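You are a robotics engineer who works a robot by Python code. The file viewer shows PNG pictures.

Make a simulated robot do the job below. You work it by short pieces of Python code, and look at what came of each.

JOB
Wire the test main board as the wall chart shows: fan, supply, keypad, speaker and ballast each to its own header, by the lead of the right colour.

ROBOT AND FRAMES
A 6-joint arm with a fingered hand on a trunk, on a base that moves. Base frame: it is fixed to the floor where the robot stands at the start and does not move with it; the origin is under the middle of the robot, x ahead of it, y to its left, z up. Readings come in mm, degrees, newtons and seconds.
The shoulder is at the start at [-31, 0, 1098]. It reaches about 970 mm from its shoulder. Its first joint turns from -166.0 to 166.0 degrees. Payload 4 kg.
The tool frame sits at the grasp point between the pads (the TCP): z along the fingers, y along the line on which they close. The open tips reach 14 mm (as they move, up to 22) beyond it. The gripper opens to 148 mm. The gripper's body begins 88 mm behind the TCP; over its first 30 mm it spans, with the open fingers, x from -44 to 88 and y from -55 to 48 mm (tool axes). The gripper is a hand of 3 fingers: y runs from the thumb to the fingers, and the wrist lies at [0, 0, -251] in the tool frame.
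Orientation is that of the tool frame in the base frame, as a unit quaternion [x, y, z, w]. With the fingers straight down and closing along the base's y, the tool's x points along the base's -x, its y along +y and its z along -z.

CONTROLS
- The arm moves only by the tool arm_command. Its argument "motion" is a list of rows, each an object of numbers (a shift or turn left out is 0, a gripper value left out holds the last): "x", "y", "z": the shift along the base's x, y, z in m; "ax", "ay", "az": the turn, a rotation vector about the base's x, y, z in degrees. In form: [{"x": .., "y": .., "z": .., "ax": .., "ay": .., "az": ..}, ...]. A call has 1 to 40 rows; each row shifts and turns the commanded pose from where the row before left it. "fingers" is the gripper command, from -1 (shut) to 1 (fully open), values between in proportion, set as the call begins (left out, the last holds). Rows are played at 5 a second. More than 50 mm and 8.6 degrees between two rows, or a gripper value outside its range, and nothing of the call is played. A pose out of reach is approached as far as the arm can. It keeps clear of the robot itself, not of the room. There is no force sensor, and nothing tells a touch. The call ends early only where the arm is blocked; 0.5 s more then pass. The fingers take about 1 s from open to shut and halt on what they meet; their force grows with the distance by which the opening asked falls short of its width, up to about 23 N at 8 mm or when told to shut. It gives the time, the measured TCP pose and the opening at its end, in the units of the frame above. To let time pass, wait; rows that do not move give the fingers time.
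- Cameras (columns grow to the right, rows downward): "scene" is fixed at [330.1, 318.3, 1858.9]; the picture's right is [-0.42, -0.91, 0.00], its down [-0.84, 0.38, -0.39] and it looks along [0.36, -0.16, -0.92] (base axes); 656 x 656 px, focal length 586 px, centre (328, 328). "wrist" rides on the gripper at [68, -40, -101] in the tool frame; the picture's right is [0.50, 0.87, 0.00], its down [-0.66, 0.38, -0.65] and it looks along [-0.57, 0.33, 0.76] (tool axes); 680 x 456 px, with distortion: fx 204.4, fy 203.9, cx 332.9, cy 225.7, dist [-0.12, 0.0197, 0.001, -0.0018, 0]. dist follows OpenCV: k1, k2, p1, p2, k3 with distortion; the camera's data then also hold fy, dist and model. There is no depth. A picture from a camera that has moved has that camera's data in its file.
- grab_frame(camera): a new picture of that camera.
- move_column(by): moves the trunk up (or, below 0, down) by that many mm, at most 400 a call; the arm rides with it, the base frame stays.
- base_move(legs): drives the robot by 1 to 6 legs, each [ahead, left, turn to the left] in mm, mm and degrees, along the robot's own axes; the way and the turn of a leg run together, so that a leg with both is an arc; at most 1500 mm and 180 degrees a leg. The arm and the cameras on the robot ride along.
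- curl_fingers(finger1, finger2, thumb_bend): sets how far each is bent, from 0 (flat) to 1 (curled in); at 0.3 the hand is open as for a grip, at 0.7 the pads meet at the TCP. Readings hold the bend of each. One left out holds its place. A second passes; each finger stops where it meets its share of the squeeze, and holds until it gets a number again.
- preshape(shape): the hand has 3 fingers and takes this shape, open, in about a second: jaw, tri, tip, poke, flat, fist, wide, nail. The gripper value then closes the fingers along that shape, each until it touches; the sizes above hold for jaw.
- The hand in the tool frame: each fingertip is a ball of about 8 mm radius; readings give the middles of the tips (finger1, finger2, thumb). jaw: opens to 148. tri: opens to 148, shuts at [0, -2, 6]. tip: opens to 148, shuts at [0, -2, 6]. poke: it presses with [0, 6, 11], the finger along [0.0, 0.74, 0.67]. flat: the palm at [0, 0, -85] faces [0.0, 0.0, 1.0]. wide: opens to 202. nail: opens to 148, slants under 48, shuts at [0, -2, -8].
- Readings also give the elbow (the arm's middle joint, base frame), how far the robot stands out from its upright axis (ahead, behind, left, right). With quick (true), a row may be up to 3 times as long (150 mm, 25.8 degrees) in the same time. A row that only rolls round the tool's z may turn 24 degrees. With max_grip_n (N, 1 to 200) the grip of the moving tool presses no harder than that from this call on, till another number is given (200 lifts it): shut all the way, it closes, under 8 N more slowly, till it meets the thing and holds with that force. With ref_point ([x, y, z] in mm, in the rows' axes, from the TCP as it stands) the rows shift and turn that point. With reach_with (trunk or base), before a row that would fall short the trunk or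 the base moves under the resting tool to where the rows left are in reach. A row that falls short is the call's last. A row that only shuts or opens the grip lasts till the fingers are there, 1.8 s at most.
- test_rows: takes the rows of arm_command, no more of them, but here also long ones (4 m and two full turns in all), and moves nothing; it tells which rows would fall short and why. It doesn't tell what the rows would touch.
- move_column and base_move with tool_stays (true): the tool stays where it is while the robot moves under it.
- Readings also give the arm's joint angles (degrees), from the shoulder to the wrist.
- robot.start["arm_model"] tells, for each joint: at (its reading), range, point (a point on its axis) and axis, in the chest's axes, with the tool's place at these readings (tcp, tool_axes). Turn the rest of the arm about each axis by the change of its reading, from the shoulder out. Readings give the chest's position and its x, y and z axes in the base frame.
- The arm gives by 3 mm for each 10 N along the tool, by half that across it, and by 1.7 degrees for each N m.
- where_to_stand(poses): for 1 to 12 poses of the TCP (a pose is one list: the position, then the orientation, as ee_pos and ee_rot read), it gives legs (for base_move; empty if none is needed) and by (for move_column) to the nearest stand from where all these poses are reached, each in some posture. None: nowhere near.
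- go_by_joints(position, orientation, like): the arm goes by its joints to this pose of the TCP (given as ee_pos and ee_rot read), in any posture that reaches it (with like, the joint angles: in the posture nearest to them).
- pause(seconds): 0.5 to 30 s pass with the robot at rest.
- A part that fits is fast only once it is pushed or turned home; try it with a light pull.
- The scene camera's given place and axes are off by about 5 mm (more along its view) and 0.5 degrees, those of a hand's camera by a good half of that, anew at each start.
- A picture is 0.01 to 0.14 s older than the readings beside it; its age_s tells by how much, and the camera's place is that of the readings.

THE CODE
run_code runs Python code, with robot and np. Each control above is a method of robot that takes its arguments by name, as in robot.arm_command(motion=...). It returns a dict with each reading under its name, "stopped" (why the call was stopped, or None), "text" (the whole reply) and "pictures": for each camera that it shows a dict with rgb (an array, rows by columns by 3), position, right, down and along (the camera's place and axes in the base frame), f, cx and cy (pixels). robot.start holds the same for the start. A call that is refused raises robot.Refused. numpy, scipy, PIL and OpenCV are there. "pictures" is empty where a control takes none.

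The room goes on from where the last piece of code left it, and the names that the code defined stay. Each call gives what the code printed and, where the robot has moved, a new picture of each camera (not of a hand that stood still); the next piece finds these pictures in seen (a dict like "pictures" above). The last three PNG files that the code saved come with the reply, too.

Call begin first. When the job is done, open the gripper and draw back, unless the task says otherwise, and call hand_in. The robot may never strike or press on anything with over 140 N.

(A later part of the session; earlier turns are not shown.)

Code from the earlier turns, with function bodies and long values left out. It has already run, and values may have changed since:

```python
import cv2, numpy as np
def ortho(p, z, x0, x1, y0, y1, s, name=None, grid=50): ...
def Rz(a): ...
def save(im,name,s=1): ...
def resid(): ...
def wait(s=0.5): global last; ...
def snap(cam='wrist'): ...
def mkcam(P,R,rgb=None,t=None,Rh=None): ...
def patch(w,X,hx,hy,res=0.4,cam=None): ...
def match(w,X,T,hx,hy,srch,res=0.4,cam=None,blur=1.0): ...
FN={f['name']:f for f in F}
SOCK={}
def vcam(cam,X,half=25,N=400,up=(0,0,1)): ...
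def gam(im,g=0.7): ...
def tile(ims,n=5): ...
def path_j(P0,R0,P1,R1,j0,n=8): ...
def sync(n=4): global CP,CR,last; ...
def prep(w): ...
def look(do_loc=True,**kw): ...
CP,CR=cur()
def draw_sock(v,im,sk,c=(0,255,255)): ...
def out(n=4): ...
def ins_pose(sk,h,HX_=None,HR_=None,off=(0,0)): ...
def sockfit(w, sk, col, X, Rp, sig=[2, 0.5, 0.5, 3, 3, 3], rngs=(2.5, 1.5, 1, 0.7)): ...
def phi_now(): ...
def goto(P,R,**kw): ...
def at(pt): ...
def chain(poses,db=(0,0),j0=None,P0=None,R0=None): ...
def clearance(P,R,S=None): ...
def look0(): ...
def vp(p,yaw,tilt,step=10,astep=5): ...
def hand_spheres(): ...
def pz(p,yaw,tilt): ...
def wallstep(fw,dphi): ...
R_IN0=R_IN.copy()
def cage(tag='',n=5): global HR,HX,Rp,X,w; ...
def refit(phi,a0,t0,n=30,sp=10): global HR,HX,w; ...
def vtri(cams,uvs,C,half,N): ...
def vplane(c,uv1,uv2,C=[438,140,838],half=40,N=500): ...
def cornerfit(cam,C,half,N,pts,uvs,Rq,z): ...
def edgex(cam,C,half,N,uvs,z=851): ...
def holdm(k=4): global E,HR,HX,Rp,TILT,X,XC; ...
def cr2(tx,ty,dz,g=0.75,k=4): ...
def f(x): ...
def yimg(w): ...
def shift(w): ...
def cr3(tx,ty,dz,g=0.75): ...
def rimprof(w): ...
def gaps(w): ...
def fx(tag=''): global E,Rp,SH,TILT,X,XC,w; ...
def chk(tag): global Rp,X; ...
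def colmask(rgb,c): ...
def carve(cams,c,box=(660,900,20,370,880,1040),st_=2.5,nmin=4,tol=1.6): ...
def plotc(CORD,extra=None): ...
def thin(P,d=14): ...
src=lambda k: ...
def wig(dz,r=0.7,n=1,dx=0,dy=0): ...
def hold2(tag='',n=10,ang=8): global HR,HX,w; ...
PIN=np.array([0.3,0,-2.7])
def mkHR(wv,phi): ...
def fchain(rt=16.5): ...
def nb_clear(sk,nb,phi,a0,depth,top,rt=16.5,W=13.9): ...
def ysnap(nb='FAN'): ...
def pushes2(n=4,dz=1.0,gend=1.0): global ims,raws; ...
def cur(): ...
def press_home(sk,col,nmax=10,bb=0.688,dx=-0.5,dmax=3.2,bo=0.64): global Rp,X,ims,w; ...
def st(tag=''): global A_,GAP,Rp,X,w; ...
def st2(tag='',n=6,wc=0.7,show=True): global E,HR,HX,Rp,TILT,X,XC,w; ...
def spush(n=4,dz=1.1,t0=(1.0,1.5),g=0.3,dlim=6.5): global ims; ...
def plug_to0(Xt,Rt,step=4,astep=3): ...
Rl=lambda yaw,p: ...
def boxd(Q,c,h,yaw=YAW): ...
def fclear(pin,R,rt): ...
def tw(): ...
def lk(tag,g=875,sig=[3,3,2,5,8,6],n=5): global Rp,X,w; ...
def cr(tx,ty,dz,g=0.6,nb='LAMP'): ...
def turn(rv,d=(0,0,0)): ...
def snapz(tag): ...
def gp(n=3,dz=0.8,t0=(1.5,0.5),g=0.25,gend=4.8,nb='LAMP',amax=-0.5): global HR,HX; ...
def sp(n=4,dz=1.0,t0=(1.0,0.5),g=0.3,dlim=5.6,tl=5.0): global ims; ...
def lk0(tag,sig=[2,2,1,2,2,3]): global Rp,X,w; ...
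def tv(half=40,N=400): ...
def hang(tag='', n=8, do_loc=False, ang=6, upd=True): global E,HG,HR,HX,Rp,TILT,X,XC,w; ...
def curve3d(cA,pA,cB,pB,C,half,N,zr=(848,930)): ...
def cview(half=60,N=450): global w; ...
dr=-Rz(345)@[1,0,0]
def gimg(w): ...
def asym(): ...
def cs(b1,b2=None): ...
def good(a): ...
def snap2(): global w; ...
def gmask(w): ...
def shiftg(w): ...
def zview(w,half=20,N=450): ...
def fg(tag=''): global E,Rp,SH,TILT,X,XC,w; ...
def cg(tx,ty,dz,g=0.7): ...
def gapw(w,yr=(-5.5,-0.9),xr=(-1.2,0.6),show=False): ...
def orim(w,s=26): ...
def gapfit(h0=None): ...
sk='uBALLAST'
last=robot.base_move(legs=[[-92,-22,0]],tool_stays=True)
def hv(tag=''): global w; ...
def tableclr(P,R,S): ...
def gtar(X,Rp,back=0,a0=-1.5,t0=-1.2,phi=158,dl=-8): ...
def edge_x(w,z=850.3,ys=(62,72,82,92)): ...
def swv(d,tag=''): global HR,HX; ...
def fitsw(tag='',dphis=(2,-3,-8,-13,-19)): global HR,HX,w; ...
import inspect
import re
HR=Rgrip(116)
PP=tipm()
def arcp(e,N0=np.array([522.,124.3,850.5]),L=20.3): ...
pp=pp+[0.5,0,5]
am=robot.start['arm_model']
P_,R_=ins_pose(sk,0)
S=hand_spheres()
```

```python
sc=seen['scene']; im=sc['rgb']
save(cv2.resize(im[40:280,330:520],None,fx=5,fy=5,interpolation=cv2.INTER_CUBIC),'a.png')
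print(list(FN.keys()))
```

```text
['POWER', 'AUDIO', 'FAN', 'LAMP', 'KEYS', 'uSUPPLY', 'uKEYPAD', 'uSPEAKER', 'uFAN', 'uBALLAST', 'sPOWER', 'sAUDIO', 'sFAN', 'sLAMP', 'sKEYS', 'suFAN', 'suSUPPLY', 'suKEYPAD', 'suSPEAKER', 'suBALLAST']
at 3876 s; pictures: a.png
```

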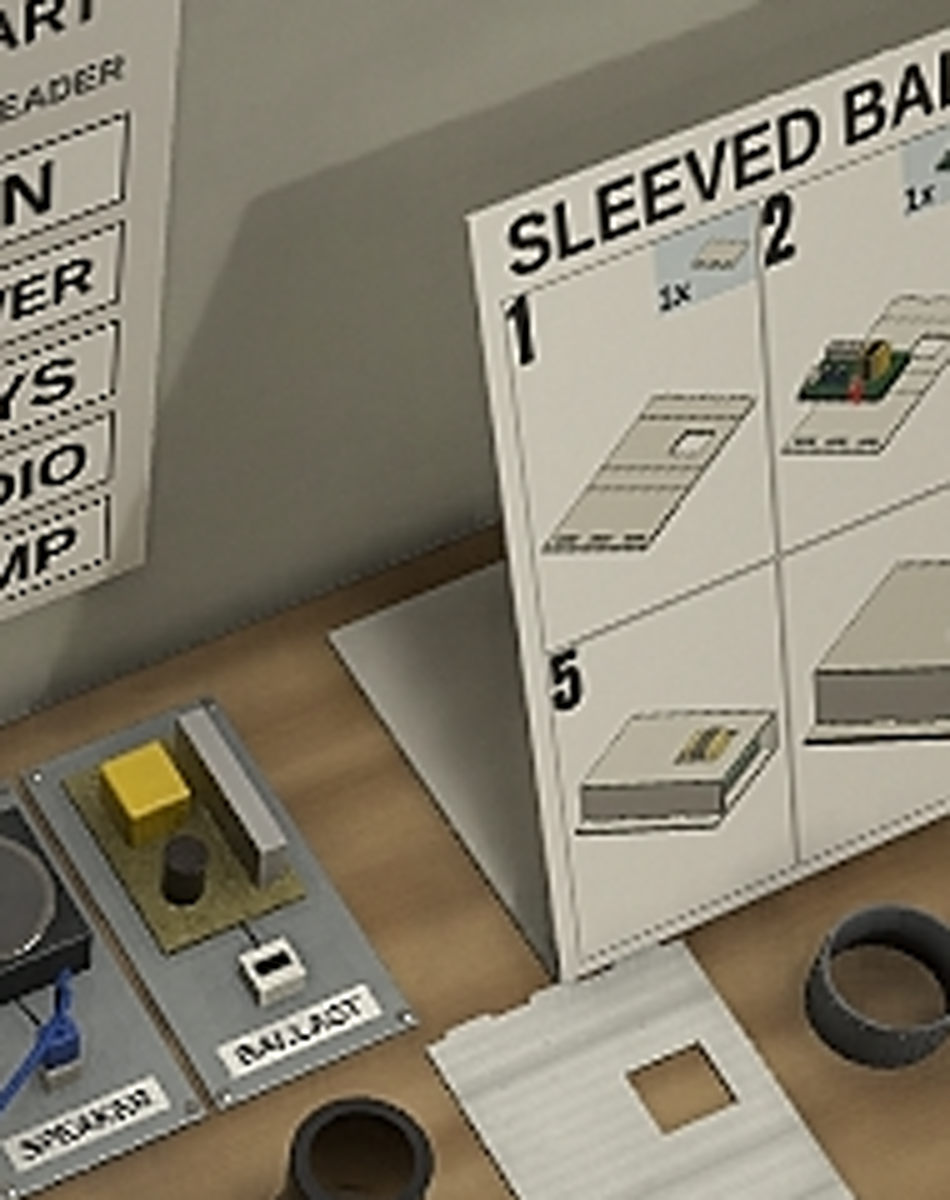

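```python
def ray(c,u,v):
    d=np.array(c['along'])+(u-c['cx'])/c['f']*np.array(c['right'])+(v-c['cy'])/c['f']*np.array(c['down']); return np.array(c['position'],float),d
def bpz(c,u,v,z):
    o,d=ray(c,u,v); return o+d*(z-o[2])/d[2]
U=lambda u,v:(330+(u+0.5)/5-0.5,40+(v+0.5)/5-0.5)
print('sock check',bpz(sc,*U(272,962),865.7).round(1),SOCK[sk])
A=bpz(sc,*U(563,985),851); B=bpz(sc,*U(329,635),853); print('base front',A.round(1),'rear',B.round(1))
o,d=ray(sc,*U(467,215)); n=np.cross(B-A,[0,0,1]); t=((A-o)@n)/(d@n); print('top',(o+t*d).round(1))
def height(ub,vb,ut,vt,z0=856):
    Bp=bpz(sc,*U(ub,vb),z0); zs=np.arange(z0,z0+80,0.5); e=[np.linalg.norm(bpz(sc,*U(ut,vt),z)[:2]-Bp[:2]) for z in zs]; return Bp.round(1),zs[np.argmin(e)],round(min(e),1)
print('yellow',height(135,848,131,817)); print([bpz(sc,*U(*p),880).round(0) for p in ((100,765),(160,740),(190,793),(131,817))])
print('sink',height(263,887,261,852)); print([bpz(sc,*U(*p),882).round(0) for p in ((177,715),(203,707),(287,843),(261,852))])
print('cap',height(183,887,186,857))
```

```text
sock check [856.  -44.2 865.7] [847.53 -35.07 866.27]
base front [ 805.7 -150.7  851. ] rear [ 996.9 -143.4  853. ]
top [ 958.8 -144.8 1114.5]
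yellow (array([932.7, -21.5, 856. ]), np.float64(877.0), np.float64(2.6))
[array([960., -18., 880.]), array([961., -45., 880.]), array([933., -45., 880.]), array([932., -18., 880.])]
sink (array([894.3, -60.4, 856. ]), np.float64(880.0), np.float64(2.8))
[array([968., -56., 882.]), array([967., -67., 882.]), array([894., -69., 882.]), array([895., -57., 882.])]
cap (array([907.7, -31. , 856. ]), np.float64(877.0), np.float64(0.1))
at 3876 s; pictures: none, as the robot has not moved
```

```python
for z in (0,300,400,500): print(z,[bpz(sc,u,v,z).round(0).tolist() for u,v in ((620,372),(632,420),(655,445),(640,338))])
print({k:v for k,v in last.items() if k not in ('text','pictures')})
R_IN=Rz(180)@R_IN0
P_,R_=ins_pose(sk,0); print(P_.round(1),R_.round(2),clearance(P_,R_))
bx0=np.array(last['robot x, y, heading'][:2])
for bx_,by_ in ((250,-150),(250,-200),(250,-250),(220,-250),(250,-300)):
    db=np.array([bx_,by_])-bx0; o=np.r_[db,0]
    j,e=path_j(CP,CR,P_-o-[0,0,60],R_,np.array(last['joint angles'])); print(bx_,by_,j.round(0),'%.1f'%e)
```

```text
0 [[498.0, -831.0, 0.0], [347.0, -769.0, 0.0], [250.0, -787.0, 0.0], [571.0, -966.0, 0.0]]
300 [[471.0, -646.0, 300.0], [344.0, -594.0, 300.0], [263.0, -609.0, 300.0], [532.0, -759.0, 300.0]]
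400 [[462.0, -584.0, 400.0], [343.0, -535.0, 400.0], [267.0, -549.0, 400.0], [519.0, -690.0, 400.0]]
500 [[453.0, -522.0, 500.0], [342.0, -477.0, 500.0], [271.0, -490.0, 500.0], [506.0, -620.0, 500.0]]
{'stopped': None, 't': 3876.5, 'ee_pos': [517.7, 122.3, 897.1], 'ee_rot': [-0.587, 0.767, -0.204, 0.157], 'gripper_width': 113.8, 'shape': 'fingers', 'bend': [0.66, 0.66, 0.14], 'fingertips': [[13.8, 7.0, 5.3], [-13.3, 6.7, 5.4], [0.3, -118.0, -19.1]], 'joint angles': [-19.4, 14.0, 0.0, 104.0, -40.8, 31.9, -114.0], 'elbow': [124.2, 38.5, 1304.1], 'trunk travel left (down, up)': [-130.0, 187.0], 'robot x, y, heading': [-24.7, -5.5, 1.2], 'stands out': [645.0, 317.0, 346.0, 260.0], 'chest position': [-91.3, -5.8, 987.1], 'chest axes': [[0.9789, 0.0206, -0.2034], [-0.021, 0.9998, 0.0], [0.2033, 0.0043, 0.9791]]}
[853.3 -34.7 890.7] [[ 0.03 -1.    0.05]
 [-1.   -0.03  0.04]
 [-0.04 -0.05 -1.  ]] {'wall': np.float64(444.52475722193736), 'back': np.float64(25.19081624337116), 'tube': np.float64(52.44370481448271), 'ring': np.float64(147.2368634711185), 'supply': np.float64(203.0700944942954), 'sign': np.float64(4.902732670053425)}
250 -150 [  -9.   38.    0.   66.    0.   61. -172.] 0.0
250 -200 [ -13.   40.    0.   63.   -1.   63. -167.] 0.0
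250 -250 [ -18.   43.    0.   58.   -2.   65. -162.] 0.0
220 -250 [ -17.   49.    0.   44.   -2.   72. -163.] 0.0
250 -300 [ -22.   47.    0.   50.   -3.   69. -158.] 0.0
at 3876 s; pictures: none, as the robot has not moved
```

```python
a=cv2.resize(gam(im,0.5)[300:656,380:656],None,fx=3,fy=3,interpolation=cv2.INTER_CUBIC)
s0=robot.start['pictures']['scene']['rgb']; b_=cv2.resize(gam(s0,0.5)[300:656,380:656],None,fx=3,fy=3,interpolation=cv2.INTER_CUBIC)
save(np.hstack([a,b_]),'a.png'); print({k:v for k,v in robot.start.items() if k in ('stands out','robot x, y, heading','chest position')})
```

```text
{'robot x, y, heading': [-2.2, 3.6, 0.0], 'stands out': [388.0, 293.0, 346.0, 260.0], 'chest position': [-60.5, 0.0, 1103.4]}
at 3876 s; pictures: a.png
```

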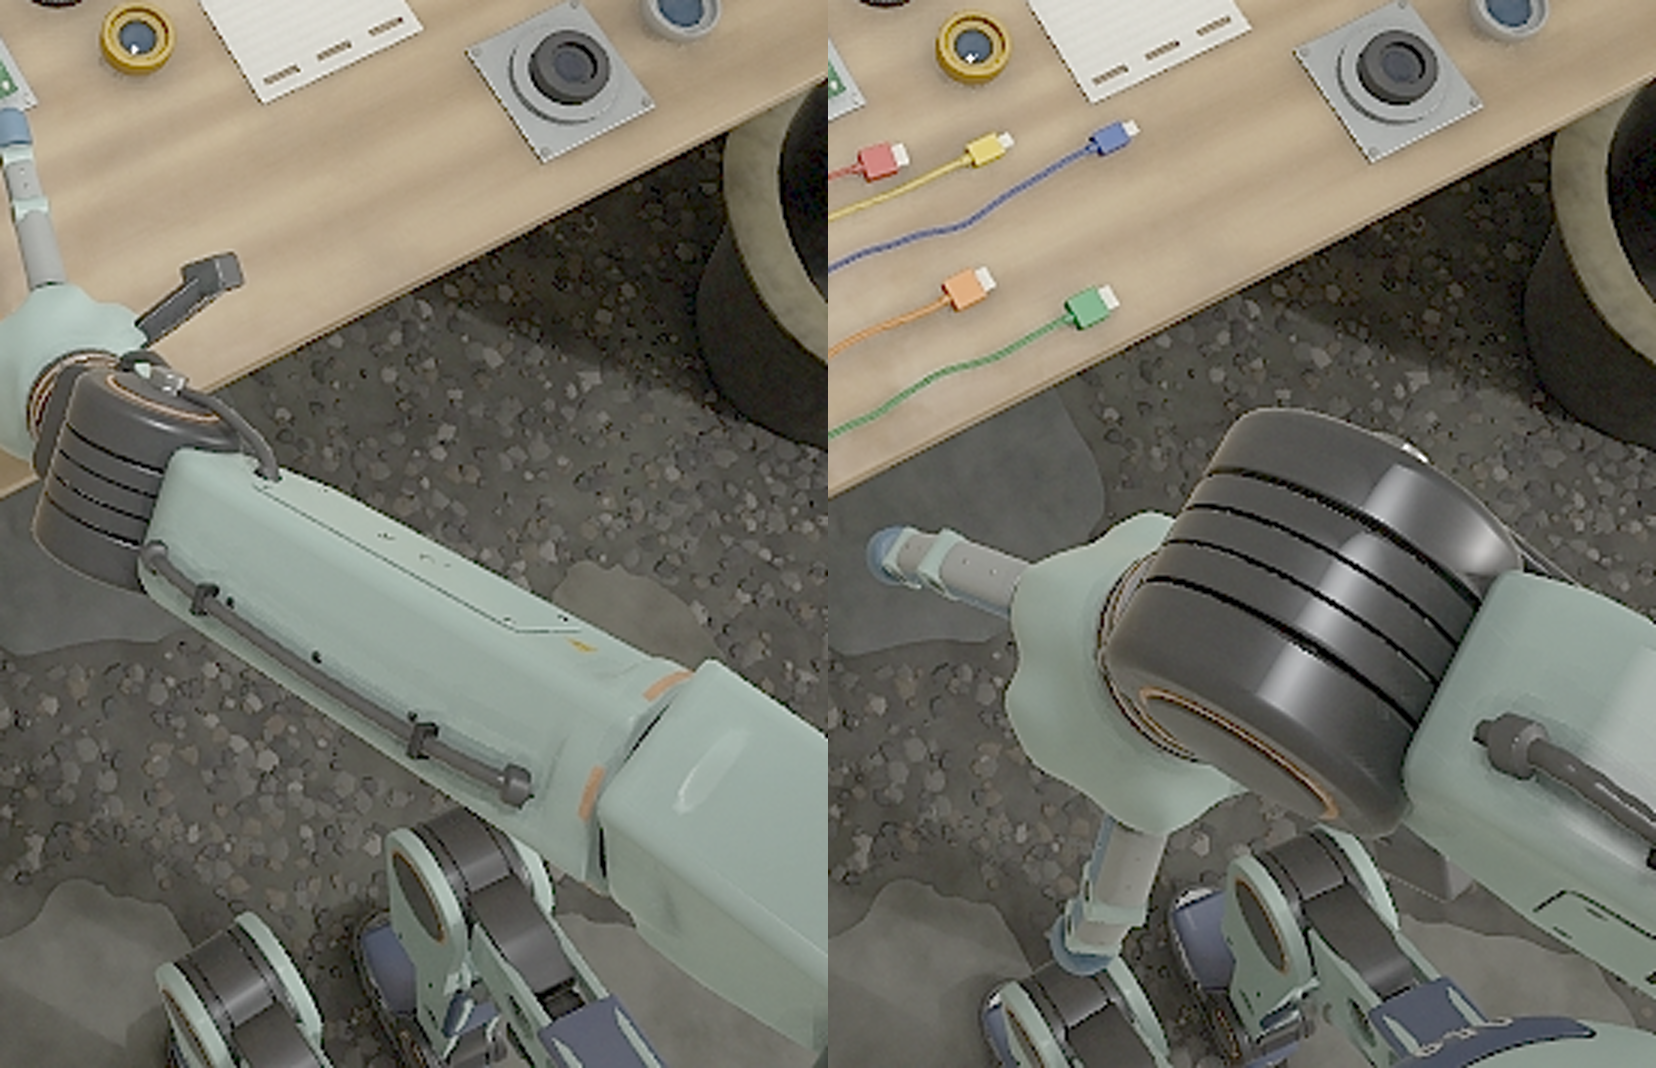

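```python
ims=[];raws=[]
vp((525,112,905),347,15,step=6,astep=4); vp((535,105,925),348,4,step=6,astep=4); wait(); hold2('upright',n=6,ang=3); print(last['joint angles'])
last=robot.move_column(by=60,tool_stays=True); print(last['stopped'],last['chest position'],last['joint angles'],resid().round(1))
last=robot.base_move(legs=[[150,-95,0]],tool_stays=True); print(last['stopped'],last['robot x, y, heading'],last['joint angles'],resid().round(1))
sync(2); DLAST=np.zeros(6); w=look(srch=6); hold2('moved',n=6,ang=3); out(2)
```

```text
upright phi 94.4 w [-1.   -0.03  0.01] tips [[-1.0, -12.9, -0.5], [-1.2, 14.2, -1.1]] inl 80 X [535.9 103.2 925.3] [-149.5   89.3 -135.6] [[13.8, 7.0, 5.3], [-13.3, 6.7, 5.4]] d [-0.7  0.1 -0.1]
Traceback (most recent call last):
  File "code735", line 2, in <module>
    vp((525,112,905),347,15,step=6,astep=4); vp((535,105,925),348,4,step=6,astep=4); wait(); hold2('upright',n=6,ang=3); print(last['joint angles'])
                                                                                             ~~~~~^^^^^^^^^^^^^^^^^^^^^
  File "code518", line 13, in hold2
    v=vcam(tc,[0,8,5],34,400,(0,0,-1)); v['rgb']=gam(v['rgb'],0.8); raws.append(v['rgb'].copy()); ims.append(draw_plug(v,HX,HR,DIM[KIND[col]]))
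  File "code18", line 9, in vcam
    d=ray(v,np.stack([u.ravel(),w_.ravel()],1)); uv=proj(cam,o+100*d).astype(np.float32)
TypeError: ray() missing 1 required positional argument: 'v'
at 3879 s; pictures: scene, wrist
```

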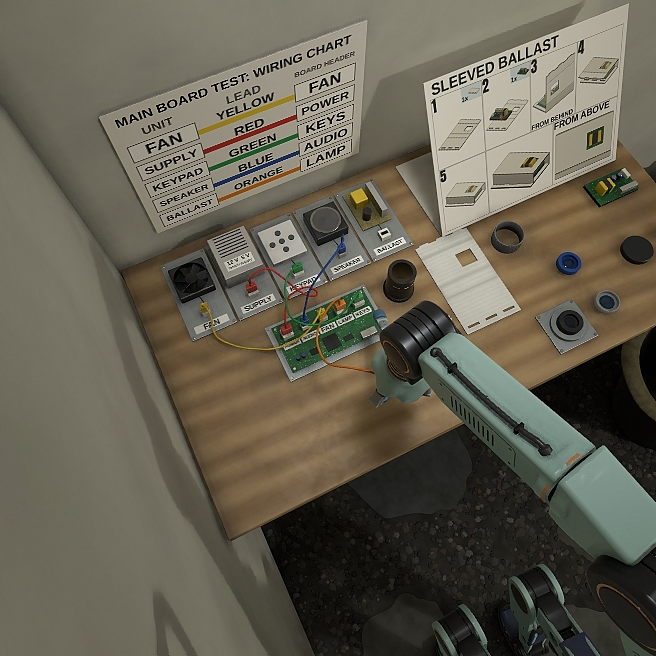

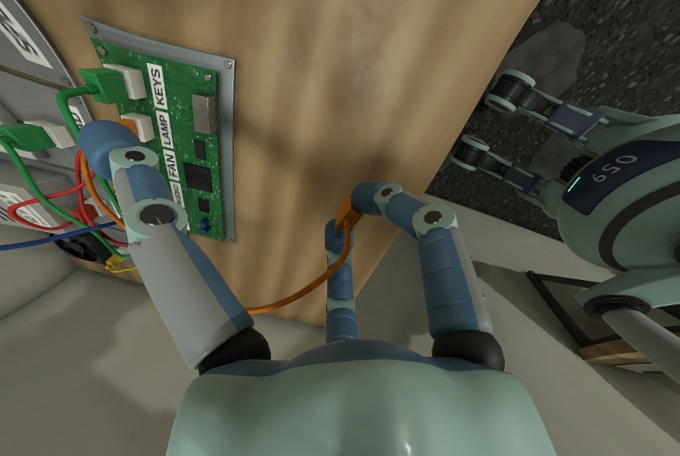

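```python
import linecache,types
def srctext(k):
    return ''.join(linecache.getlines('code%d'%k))
hits=[k for k in range(1,733) if re.search(r'^def (ray|bpz|height)\(',srctext(k),re.M)]
print(hits)
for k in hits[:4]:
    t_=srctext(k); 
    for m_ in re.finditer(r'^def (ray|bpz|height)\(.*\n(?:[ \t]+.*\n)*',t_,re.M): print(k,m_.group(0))
# which helpers use the globals that I set lately?
import dis
names={'U','A','B','n','t','o','d','height','bpz','a','b_','sc','im','s0','am','bx0','db','e','j'}
def gl(co):
    s={i.argval for i in dis.get_instructions(co) if i.opname=='LOAD_GLOBAL'}
    for c in co.co_consts:
        if isinstance(c,types.CodeType): s|=gl(c)
    return s
for k,v in list(globals().items()):
    if isinstance(v,types.FunctionType) and v.__code__.co_filename.startswith('code'):
        g_=gl(v.__code__)&names
        if g_: print(k,v.__code__.co_filename,g_)
```

```text
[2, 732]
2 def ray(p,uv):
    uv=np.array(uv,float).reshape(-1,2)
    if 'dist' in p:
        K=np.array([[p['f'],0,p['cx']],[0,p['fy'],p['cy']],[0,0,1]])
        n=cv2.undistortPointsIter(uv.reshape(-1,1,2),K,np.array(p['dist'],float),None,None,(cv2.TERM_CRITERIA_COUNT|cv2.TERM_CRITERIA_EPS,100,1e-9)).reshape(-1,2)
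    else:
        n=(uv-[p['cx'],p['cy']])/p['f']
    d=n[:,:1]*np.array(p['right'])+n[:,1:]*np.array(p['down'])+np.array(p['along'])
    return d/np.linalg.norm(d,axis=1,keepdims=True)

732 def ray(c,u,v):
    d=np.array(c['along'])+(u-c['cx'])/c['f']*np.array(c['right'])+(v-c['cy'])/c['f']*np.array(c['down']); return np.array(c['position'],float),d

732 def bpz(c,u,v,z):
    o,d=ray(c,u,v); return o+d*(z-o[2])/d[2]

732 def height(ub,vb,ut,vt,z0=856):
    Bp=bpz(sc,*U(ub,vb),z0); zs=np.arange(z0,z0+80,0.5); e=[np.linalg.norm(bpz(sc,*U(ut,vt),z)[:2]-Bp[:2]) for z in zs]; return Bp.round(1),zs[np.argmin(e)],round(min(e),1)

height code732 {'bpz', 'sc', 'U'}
at 3879 s; pictures: none, as the robot has not moved
```

```python
m_=re.search(r'^def ray\(.*\n(?:[ \t]+.*\n)*',srctext(2),re.M); exec(m_.group(0),globals())
ims=[];raws=[]
hold2('upright',n=6,ang=3); print(last['joint angles'])
last=robot.move_column(by=60,tool_stays=True); print(last['stopped'],last['chest position'],last['joint angles'],resid().round(1))
last=robot.base_move(legs=[[150,-95,0]],tool_stays=True); print(last['stopped'],last['robot x, y, heading'],last['joint angles'],resid().round(1))
sync(2); DLAST=np.zeros(6); w=look(srch=6); hold2('moved',n=6,ang=3); out(2)
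```

```text
upright phi 94.5 w [-1.   -0.03  0.01] tips [[-1.0, -12.9, -0.5], [-1.1, 14.2, -1.1]] inl 80 X [535.9 103.2 925.4] [-155.2   89.4 -141.2] [[13.8, 7.0, 5.3], [-13.3, 6.7, 5.4]] d [-0.7  0.1 -0.1]
[-10.6, 25.7, 0.0, 71.3, -3.9, 67.8, -154.8]
None [-92.7, -5.5, 1043.3] [-10.3, 29.9, 0.0, 75.6, -3.9, 60.4, -154.7] [ 0.9  2.   0.1  0.   0.  -0.3]
None [130.8, -92.7, 1.4] [-25.7, 14.2, 0.0, 104.3, -9.2, 49.1, -135.4] [ 4.2  2.8 -1.4  0.2 -0.  -0.4]
sync [548.1 105.  932.3] [0.1 0.5 0.7]
loc [-0.18 -1.16 -0.37 -0.16  0.05  0.06] inl 10 / 12 med 0.11
moved phi 94.8 w [-1.   -0.04  0.01] tips [[-1.3, -13.2, -0.3], [-1.3, 13.9, -1.1]] inl 83 X [542.1 104.5 924.8] [ 172.4   89.  -172.9] [[13.8, 7.0, 5.3], [-13.3, 6.7, 5.4]] d [-0.2 -1.2 -0.4]
at 3887 s; pictures: scene, wrist, a.png
```

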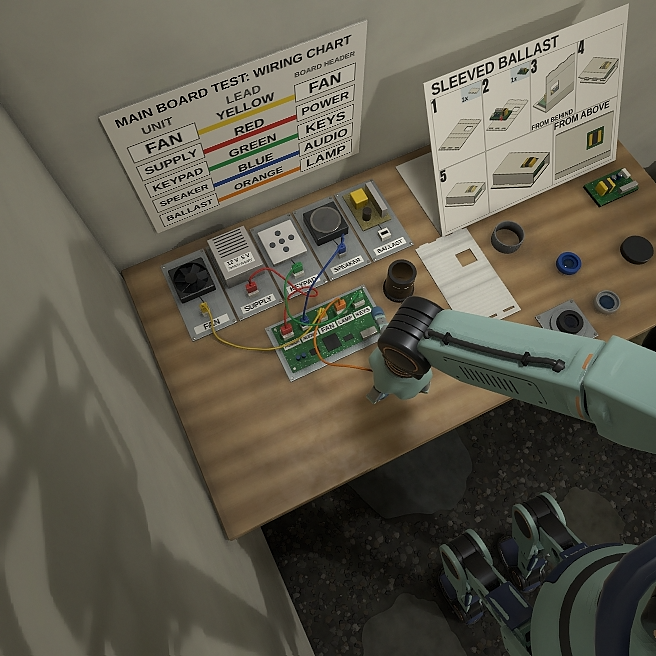

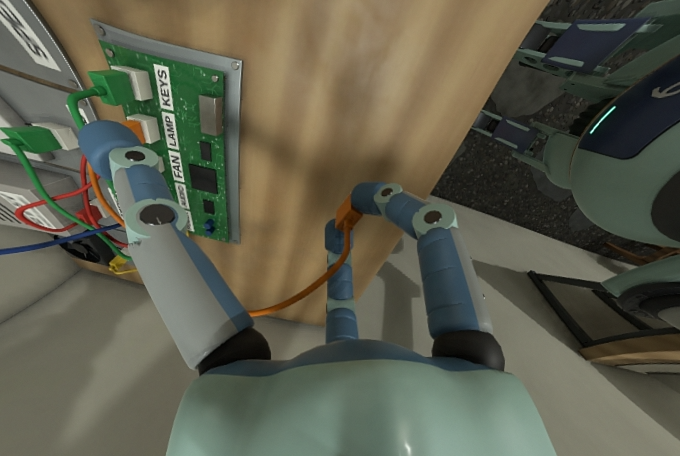

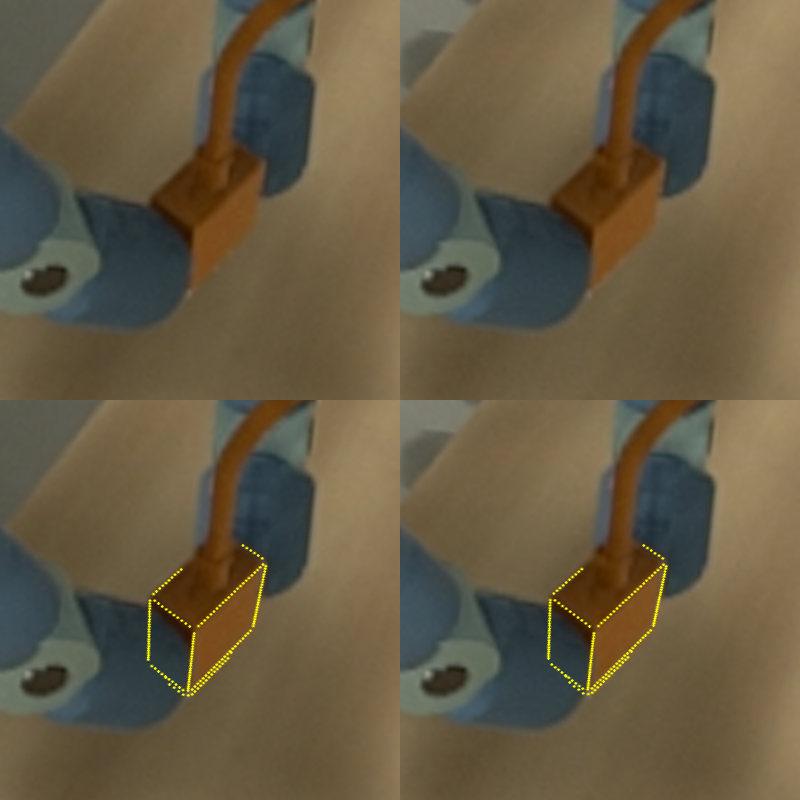

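```python
vp((560,40,950),350,4,step=10); vp((610,-20,965),352,4,step=10); wait(); w=look(); Wv=[w['rgb']]
bx_,by_,hd=last['robot x, y, heading']; v_=Rz(-hd)@[258-bx_,-195-by_,0]
last=robot.base_move(legs=[[float(v_[0]),float(v_[1]),0]],tool_stays=True); print(last['stopped'],last['robot x, y, heading'],last['joint angles'],resid().round(1))
sync(2); DLAST=np.zeros(6); w=look(srch=6); ims=[];raws=[]; hold2('moved',n=6,ang=3)
chain([('a',pz((700,-60,980),356,4)),('b',pz((790,-45,975),360,4)),('c',ins_pose(sk,60)),('d',ins_pose(sk,0))])
```

```text
loc [-0.18 -2.41  1.4  -0.1  -0.03  0.05] inl 4 / 4 med 0.06
None [261.0, -200.3, 1.0] [-27.2, 3.0, 0.0, 113.6, -9.5, 51.0, -138.4] [ 0.6 -0.7 -0.3 -0.  -0.1 -0.3]
sync [617.5 -22.4 972. ] [0.5 0.6 0.6]
loc [-0.03 -1.49  1.13 -0.03  0.04 -0.02] inl 4 / 4 med 0.06
moved phi 95.0 w [-1.   -0.04  0.  ] tips [[-1.2, -13.2, -0.4], [-1.2, 13.9, -1.1]] inl 81 X [611.7 -23.7 966. ] [-175.8   89.1 -165.3] [[13.8, 7.0, 5.3], [-13.3, 6.7, 5.4]] d [ 0.  -1.5  1.1]
a              [ -17.   11.    0.   99.   -6.   57. -155.] e0.0 sign 32
b              [ -16.   25.    0.   77.   -4.   64. -162.] e0.0 sign -2
c              [ -15.   35.    0.   63.   -4.   66. -167.] e0.0 sign 12
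d              [ -15.   38.    0.   68.   -4.   59. -167.] e0.0 sign 12
at 3898 s; pictures: scene, wrist
```

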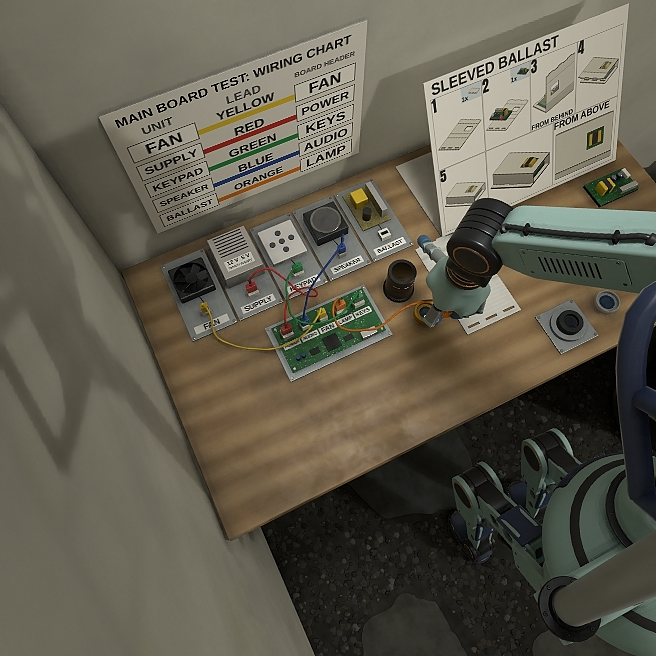

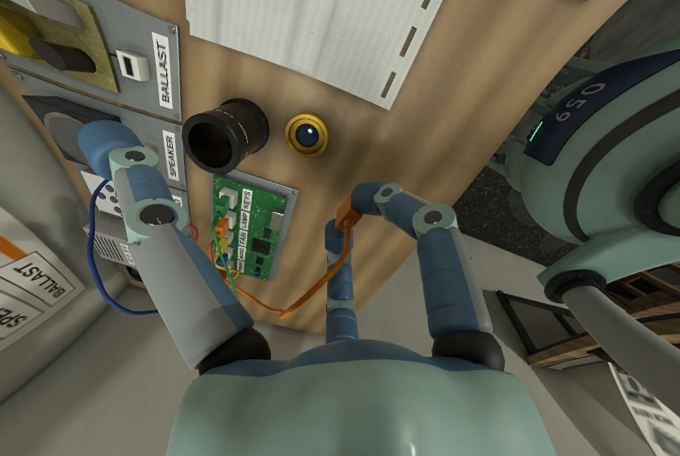

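```python
Wv=[];Sv=[]
def snap3():
    global w
    w=look(verbose=False,skip=('s'+sk,)); Wv.append(w['rgb']); s=robot.grab_frame(camera='scene')['pictures']['scene']; Sv.append(gam(vcam(s,[780,30,930],170,456,(1,0,0))['rgb'],0.9)); print(at(PP).round(1),w['nf'],w['d'][:3].round(1),last['fingertips'][:2],resid()[:3].round(1))
vp((690,-40,985),356,4,step=8); wait(); snap3()
vp((765,-33,985),360,4,step=8); wait(); snap3()
save(np.vstack([np.hstack([a_,b2]) for a_,b2 in zip(Wv,Sv)]),'a.png')
```

```text
[692.2 -38.5 984.7] 1 [2.2 0.  0.8] [[13.8, 7.0, 5.3], [-13.3, 6.7, 5.4]] [1.2 2.5 1.7]
[766.2 -32.8 985. ] 2 [ 1.3 -1.3  1.1] [[13.8, 7.0, 5.3], [-13.3, 6.7, 5.4]] [-0.6  0.5 -1.2]
at 3904 s; pictures: scene, wrist, a.png
```

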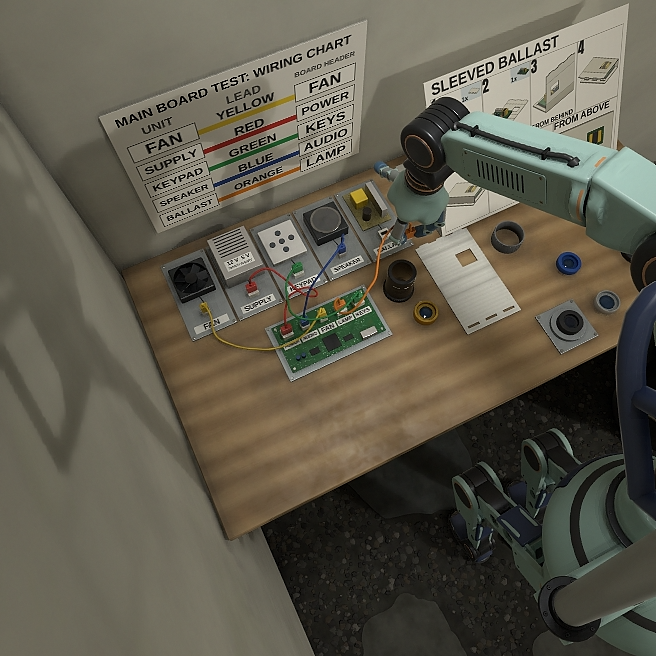

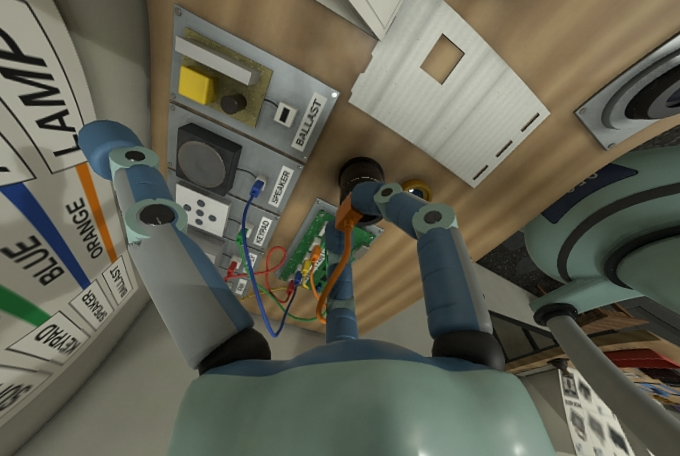

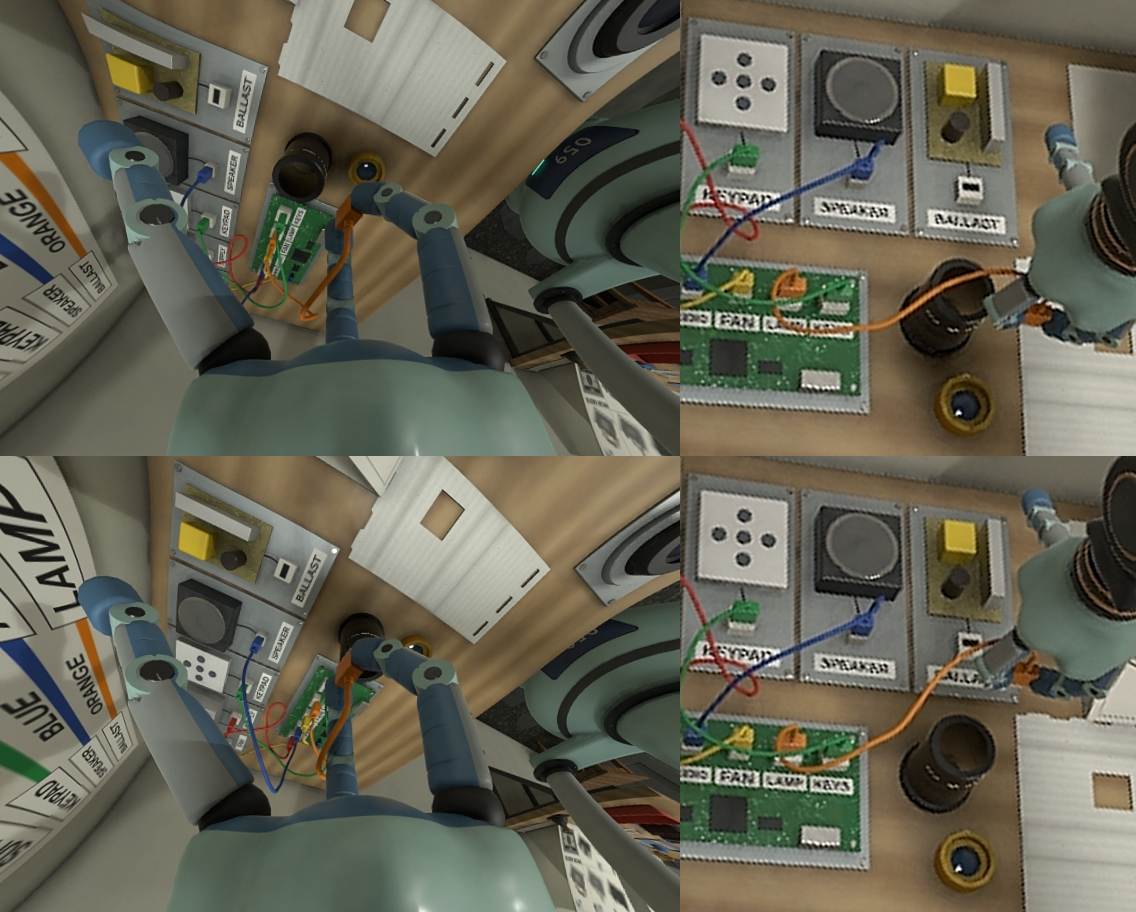

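```python
c_=w['cam']; o_=np.array(c_['position'])
for uv,z in (((381,39),851),((348,1),853),((286,116),866)):
    d_=ray(c_,uv)[0]; print((o_+d_*(z-o_[2])/d_[2]).round(1))
print(ray(c_,(401,2))[0],o_)
Wv=[];Sv=[]
vp((815,-27,965),361,5,step=6); wait(); snap3()
goto(*ins_pose(sk,45,off=(0,6)),step=5); wait(); snap3(); print(last['joint angles'],clearance(CP,CR))
save(np.vstack([np.hstack([a_,b2]) for a_,b2 in zip(Wv,Sv)]),'a.png')
```

```text
[ 798.4 -143.6  851. ]
[ 840.3 -151.9  853. ]
[845.3 -34.9 866. ]
[-0.04 -0.29 -0.96] [ 810.72 -101.77 1098.74]
[815. -27. 965.] 0 [ 0.  -1.5  1.1] [[13.8, 7.0, 5.3], [-13.3, 6.7, 5.4]] [ 1.5 -0.4  0.3]
[847.  -28.3 929.4] 0 [ 0.  -1.5  1.1] [[13.8, 7.0, 5.3], [-13.3, 6.7, 5.4]] [-0.5  1.1  0.3]
[-15.9, 36.1, 0.0, 64.0, -4.4, 64.9, -166.3] {'wall': np.float64(426.847397024462), 'back': np.float64(26.25181505604769), 'tube': np.float64(66.46171025722526), 'ring': np.float64(164.64279655012433), 'supply': np.float64(207.26250678766593), 'sign': np.float64(19.57797966223947)}
at 3910 s; pictures: scene, wrist, a.png
```

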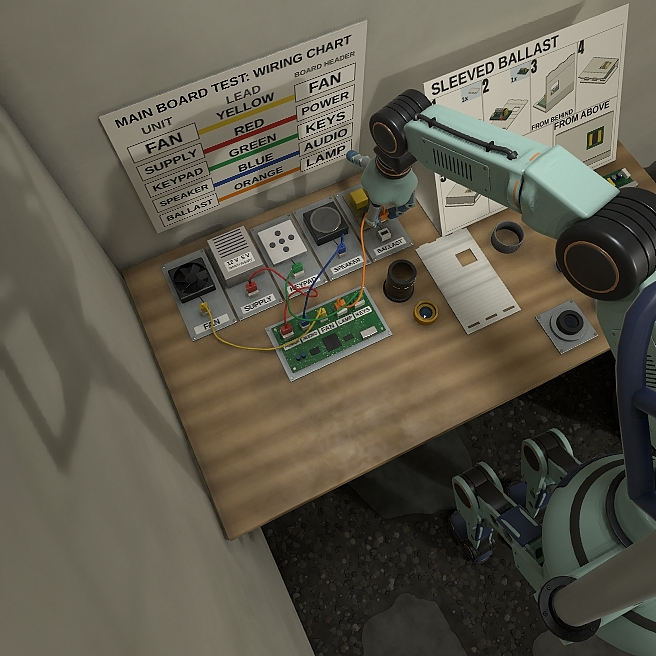

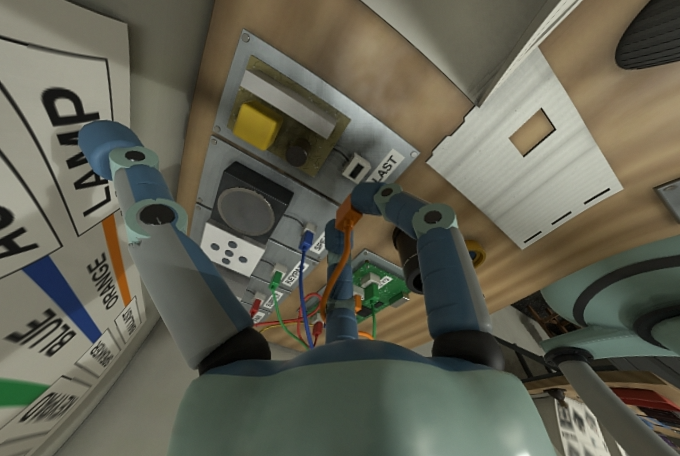

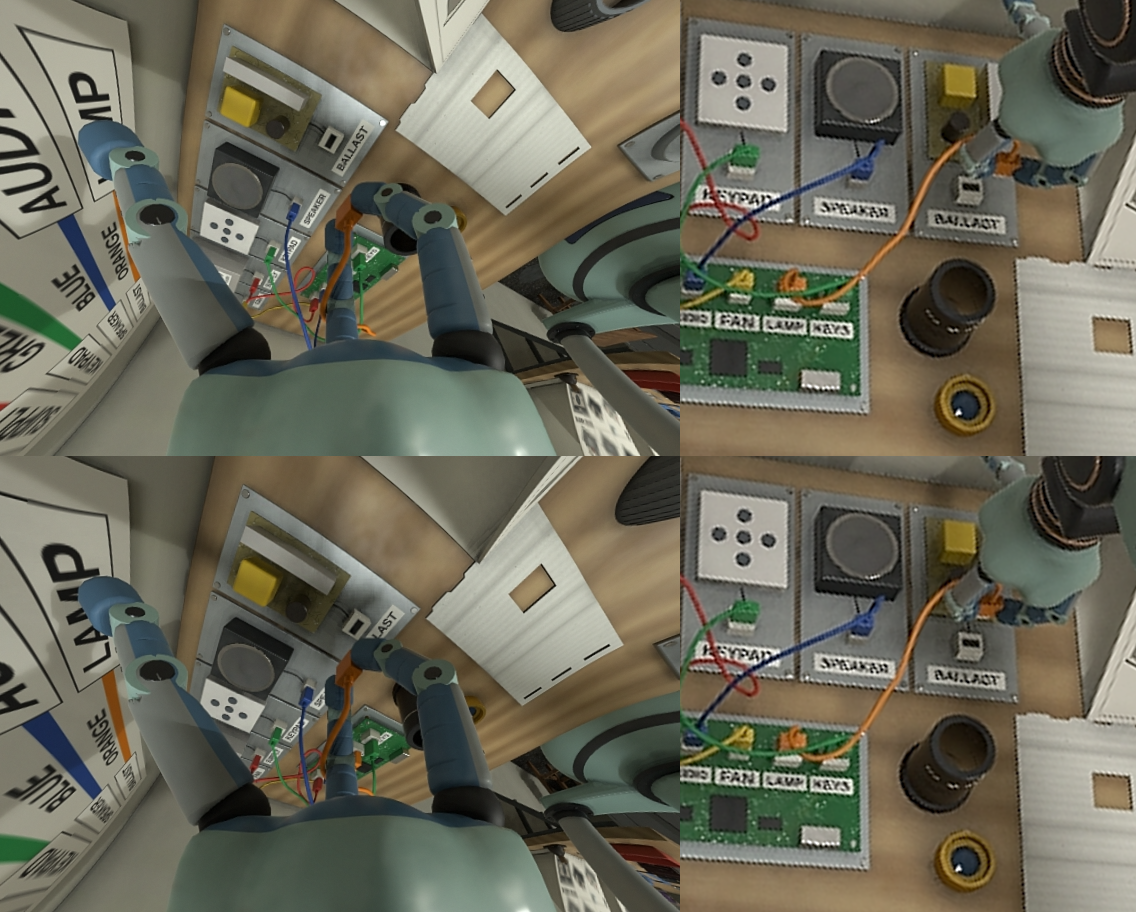

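```python
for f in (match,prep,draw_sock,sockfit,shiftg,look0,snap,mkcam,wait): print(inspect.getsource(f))
print({k:(v if k!='T' else v.shape) for k,v in FN['suBALLAST'].items()},{k:(v if k!='T' else v.shape) for k,v in FN['uBALLAST'].items()})
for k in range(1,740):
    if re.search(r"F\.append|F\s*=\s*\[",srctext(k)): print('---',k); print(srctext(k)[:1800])
w=look(); v=vcam(w['cam'],SOCK[sk],22,600); v['rgb']=gam(v['rgb'],0.8); a_=v['rgb'].copy(); o_=v['rgb'].copy(); draw_sock(v,o_,sk)
save(np.hstack([a_,o_,cv2.resize(orim(w),(600,600))]),'a.png')
```

```text
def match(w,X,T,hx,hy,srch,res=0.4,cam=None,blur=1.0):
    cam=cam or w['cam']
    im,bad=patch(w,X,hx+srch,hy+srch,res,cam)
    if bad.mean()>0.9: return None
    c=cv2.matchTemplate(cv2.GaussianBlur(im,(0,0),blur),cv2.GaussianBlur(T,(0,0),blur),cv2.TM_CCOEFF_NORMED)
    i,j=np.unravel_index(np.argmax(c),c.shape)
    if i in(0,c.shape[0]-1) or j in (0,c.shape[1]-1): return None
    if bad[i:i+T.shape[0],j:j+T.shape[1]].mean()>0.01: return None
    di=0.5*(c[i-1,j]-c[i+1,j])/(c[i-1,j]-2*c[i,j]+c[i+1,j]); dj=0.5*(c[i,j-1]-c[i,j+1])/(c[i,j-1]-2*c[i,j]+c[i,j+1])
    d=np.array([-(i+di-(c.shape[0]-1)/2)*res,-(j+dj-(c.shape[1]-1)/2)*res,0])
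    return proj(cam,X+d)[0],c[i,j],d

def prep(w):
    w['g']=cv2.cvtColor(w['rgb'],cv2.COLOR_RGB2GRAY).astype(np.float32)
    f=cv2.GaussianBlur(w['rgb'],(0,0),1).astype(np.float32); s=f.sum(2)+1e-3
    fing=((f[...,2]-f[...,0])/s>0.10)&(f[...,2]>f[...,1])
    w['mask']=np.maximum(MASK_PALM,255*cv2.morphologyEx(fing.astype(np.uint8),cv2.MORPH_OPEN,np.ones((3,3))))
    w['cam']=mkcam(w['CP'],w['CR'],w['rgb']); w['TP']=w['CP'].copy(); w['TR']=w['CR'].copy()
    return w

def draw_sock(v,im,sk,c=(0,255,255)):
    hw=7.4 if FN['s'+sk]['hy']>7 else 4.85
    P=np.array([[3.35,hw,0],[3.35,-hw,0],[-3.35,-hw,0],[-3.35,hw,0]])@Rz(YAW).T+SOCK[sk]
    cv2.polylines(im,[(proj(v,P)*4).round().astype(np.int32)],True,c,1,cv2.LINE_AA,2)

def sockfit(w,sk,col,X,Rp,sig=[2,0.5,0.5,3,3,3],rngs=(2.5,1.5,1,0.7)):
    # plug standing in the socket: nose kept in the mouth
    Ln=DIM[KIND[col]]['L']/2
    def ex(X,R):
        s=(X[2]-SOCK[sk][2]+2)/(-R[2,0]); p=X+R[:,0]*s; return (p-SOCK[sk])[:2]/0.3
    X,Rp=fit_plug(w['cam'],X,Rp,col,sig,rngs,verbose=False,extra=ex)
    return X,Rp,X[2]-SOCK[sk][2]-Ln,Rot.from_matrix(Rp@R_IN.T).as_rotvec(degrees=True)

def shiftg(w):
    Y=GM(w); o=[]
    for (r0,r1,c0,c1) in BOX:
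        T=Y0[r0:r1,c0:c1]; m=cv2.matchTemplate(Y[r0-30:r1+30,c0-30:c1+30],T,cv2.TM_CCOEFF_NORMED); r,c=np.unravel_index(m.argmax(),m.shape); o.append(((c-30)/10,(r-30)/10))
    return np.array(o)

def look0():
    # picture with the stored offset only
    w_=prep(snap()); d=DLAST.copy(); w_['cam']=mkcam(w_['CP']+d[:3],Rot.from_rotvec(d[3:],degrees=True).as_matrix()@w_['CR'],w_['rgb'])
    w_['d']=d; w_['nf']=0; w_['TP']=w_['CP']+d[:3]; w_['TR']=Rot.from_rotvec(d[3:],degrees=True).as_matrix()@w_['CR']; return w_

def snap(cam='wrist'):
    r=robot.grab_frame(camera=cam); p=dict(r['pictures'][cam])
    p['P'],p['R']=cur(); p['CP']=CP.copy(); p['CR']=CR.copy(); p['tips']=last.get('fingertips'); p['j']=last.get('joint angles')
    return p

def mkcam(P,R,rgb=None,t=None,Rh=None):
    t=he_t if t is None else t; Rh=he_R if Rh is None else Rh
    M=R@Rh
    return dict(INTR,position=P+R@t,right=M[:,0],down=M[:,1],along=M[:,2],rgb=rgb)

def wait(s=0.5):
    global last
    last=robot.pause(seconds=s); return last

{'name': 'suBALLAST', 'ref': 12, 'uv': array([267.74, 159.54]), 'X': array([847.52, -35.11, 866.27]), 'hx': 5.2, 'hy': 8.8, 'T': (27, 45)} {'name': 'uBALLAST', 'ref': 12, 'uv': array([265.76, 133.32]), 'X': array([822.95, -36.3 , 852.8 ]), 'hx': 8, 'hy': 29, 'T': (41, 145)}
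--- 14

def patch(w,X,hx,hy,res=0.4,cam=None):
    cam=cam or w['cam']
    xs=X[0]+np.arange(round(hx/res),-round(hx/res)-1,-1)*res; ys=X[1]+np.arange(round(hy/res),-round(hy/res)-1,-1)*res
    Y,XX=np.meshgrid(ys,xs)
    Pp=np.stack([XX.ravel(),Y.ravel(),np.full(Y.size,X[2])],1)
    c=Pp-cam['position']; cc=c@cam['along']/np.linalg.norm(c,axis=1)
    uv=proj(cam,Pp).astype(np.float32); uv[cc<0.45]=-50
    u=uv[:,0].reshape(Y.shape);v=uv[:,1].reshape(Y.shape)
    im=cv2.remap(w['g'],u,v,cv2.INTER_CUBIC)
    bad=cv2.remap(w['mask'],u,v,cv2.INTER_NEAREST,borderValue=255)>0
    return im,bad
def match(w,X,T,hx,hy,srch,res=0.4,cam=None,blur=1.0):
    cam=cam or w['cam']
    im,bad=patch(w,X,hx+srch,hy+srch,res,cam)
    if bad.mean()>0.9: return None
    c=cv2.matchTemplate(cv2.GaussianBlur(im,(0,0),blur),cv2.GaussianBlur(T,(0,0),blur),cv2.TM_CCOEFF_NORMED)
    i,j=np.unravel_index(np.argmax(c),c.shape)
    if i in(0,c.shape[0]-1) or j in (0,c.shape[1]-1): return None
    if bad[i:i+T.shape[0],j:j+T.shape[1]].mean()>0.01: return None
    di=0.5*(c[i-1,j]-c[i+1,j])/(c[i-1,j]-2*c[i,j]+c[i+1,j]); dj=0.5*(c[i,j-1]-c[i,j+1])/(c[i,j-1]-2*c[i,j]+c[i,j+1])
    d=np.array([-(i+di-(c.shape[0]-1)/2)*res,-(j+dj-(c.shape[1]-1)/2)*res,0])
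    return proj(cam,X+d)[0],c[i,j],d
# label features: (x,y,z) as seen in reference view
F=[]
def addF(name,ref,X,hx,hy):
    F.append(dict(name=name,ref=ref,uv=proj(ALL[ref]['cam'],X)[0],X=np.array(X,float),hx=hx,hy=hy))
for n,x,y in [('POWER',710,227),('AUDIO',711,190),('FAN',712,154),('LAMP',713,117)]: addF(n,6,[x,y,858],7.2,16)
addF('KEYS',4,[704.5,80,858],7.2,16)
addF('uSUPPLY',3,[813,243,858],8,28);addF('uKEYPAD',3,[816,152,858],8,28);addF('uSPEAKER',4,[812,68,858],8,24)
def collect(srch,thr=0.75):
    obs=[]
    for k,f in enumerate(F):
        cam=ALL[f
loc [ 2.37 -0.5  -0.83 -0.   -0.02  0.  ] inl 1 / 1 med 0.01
at 3910 s; pictures: a.png
```

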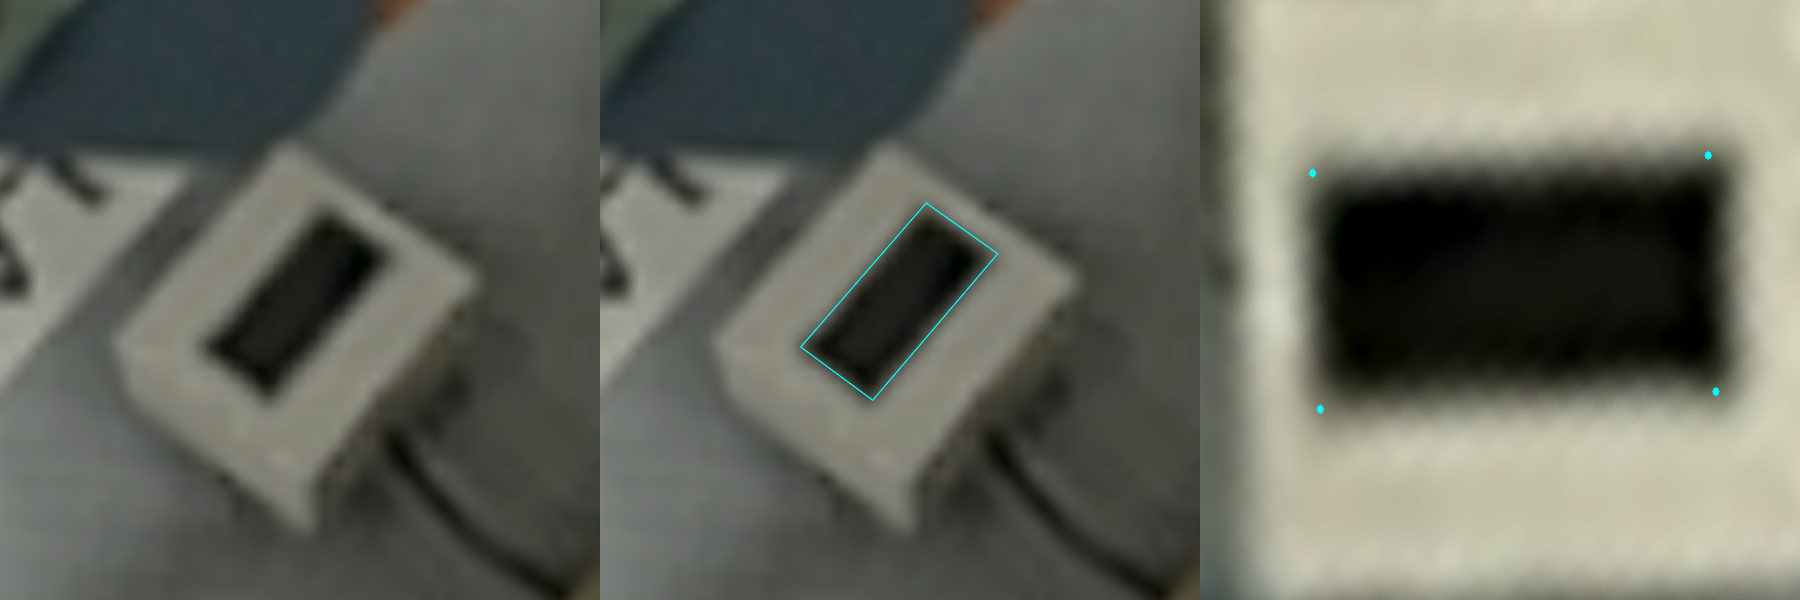

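```python
DLAST=w['d'].copy(); VW=[w]
for h,off in ((48,(-22,6)),(50,(-45,10)),(70,(-30,8))):
    P_,R_=ins_pose(sk,h,off=off); c_=clearance(P_,R_); print({k:round(v) for k,v in c_.items() if v<60})
    goto(P_,R_,step=6); wait(); w=look(srch=6); VW.append(w)
    for nm in ('uBALLAST','uSPEAKER','suBALLAST','uKEYPAD'):
        f=FN[nm]; mm=match(w,f['X'],f['T'],f['hx'],f['hy'],5); print('   ',nm,None if mm is None else (round(float(mm[1]),2),mm[2].round(2)),'bad %.2f'%patch(w,f['X'],f['hx'],f['hy'])[1].mean())
save(np.hstack([ortho(v['cam'],852.8,770,990,-150,90,3,grid=20) for v in (VW[0],VW[2])]),'a.png')
save(tile([v['rgb'] for v in VW],2),'b.png')
```

```text
{'back': 48, 'tube': 50, 'sign': 18}
loc [ 2.3  -1.91  0.4   0.02 -0.02  0.06] inl 3 / 3 med 0.02
    uBALLAST (0.87, array([-0.02,  0.02,  0.  ])) bad 0.00
    uSPEAKER (0.85, array([ 0.04, -0.04,  0.  ])) bad 0.00
    suBALLAST (1.0, array([-0.01,  0.  ,  0.  ])) bad 0.00
    uKEYPAD None bad 0.15
{'tube': 31, 'sign': 22}
loc [ 3.17 -1.53  0.39  0.01 -0.01  0.08] inl 3 / 3 med 0.04
    uBALLAST (0.91, array([-0.  , -0.02,  0.  ])) bad 0.00
    uSPEAKER (0.87, array([ 0.05, -0.03,  0.  ])) bad 0.00
    suBALLAST (0.99, array([-0.03,  0.03,  0.  ])) bad 0.00
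    uKEYPAD (0.83, array([-0.22,  0.98,  0.  ])) bad 0.01
{'back': 56, 'tube': 54, 'sign': 20}
loc [ 2.41 -1.59  1.23  0.03 -0.02  0.06] inl 3 / 3 med 0.02
    uBALLAST (0.89, array([-0.02,  0.01,  0.  ])) bad 0.00
    uSPEAKER (0.86, array([ 0.05, -0.05,  0.  ])) bad 0.00
    suBALLAST (1.0, array([-0.01,  0.01,  0.  ])) bad 0.00
    uKEYPAD None bad 0.11
at 3915 s; pictures: scene, wrist, a.png, b.png
```

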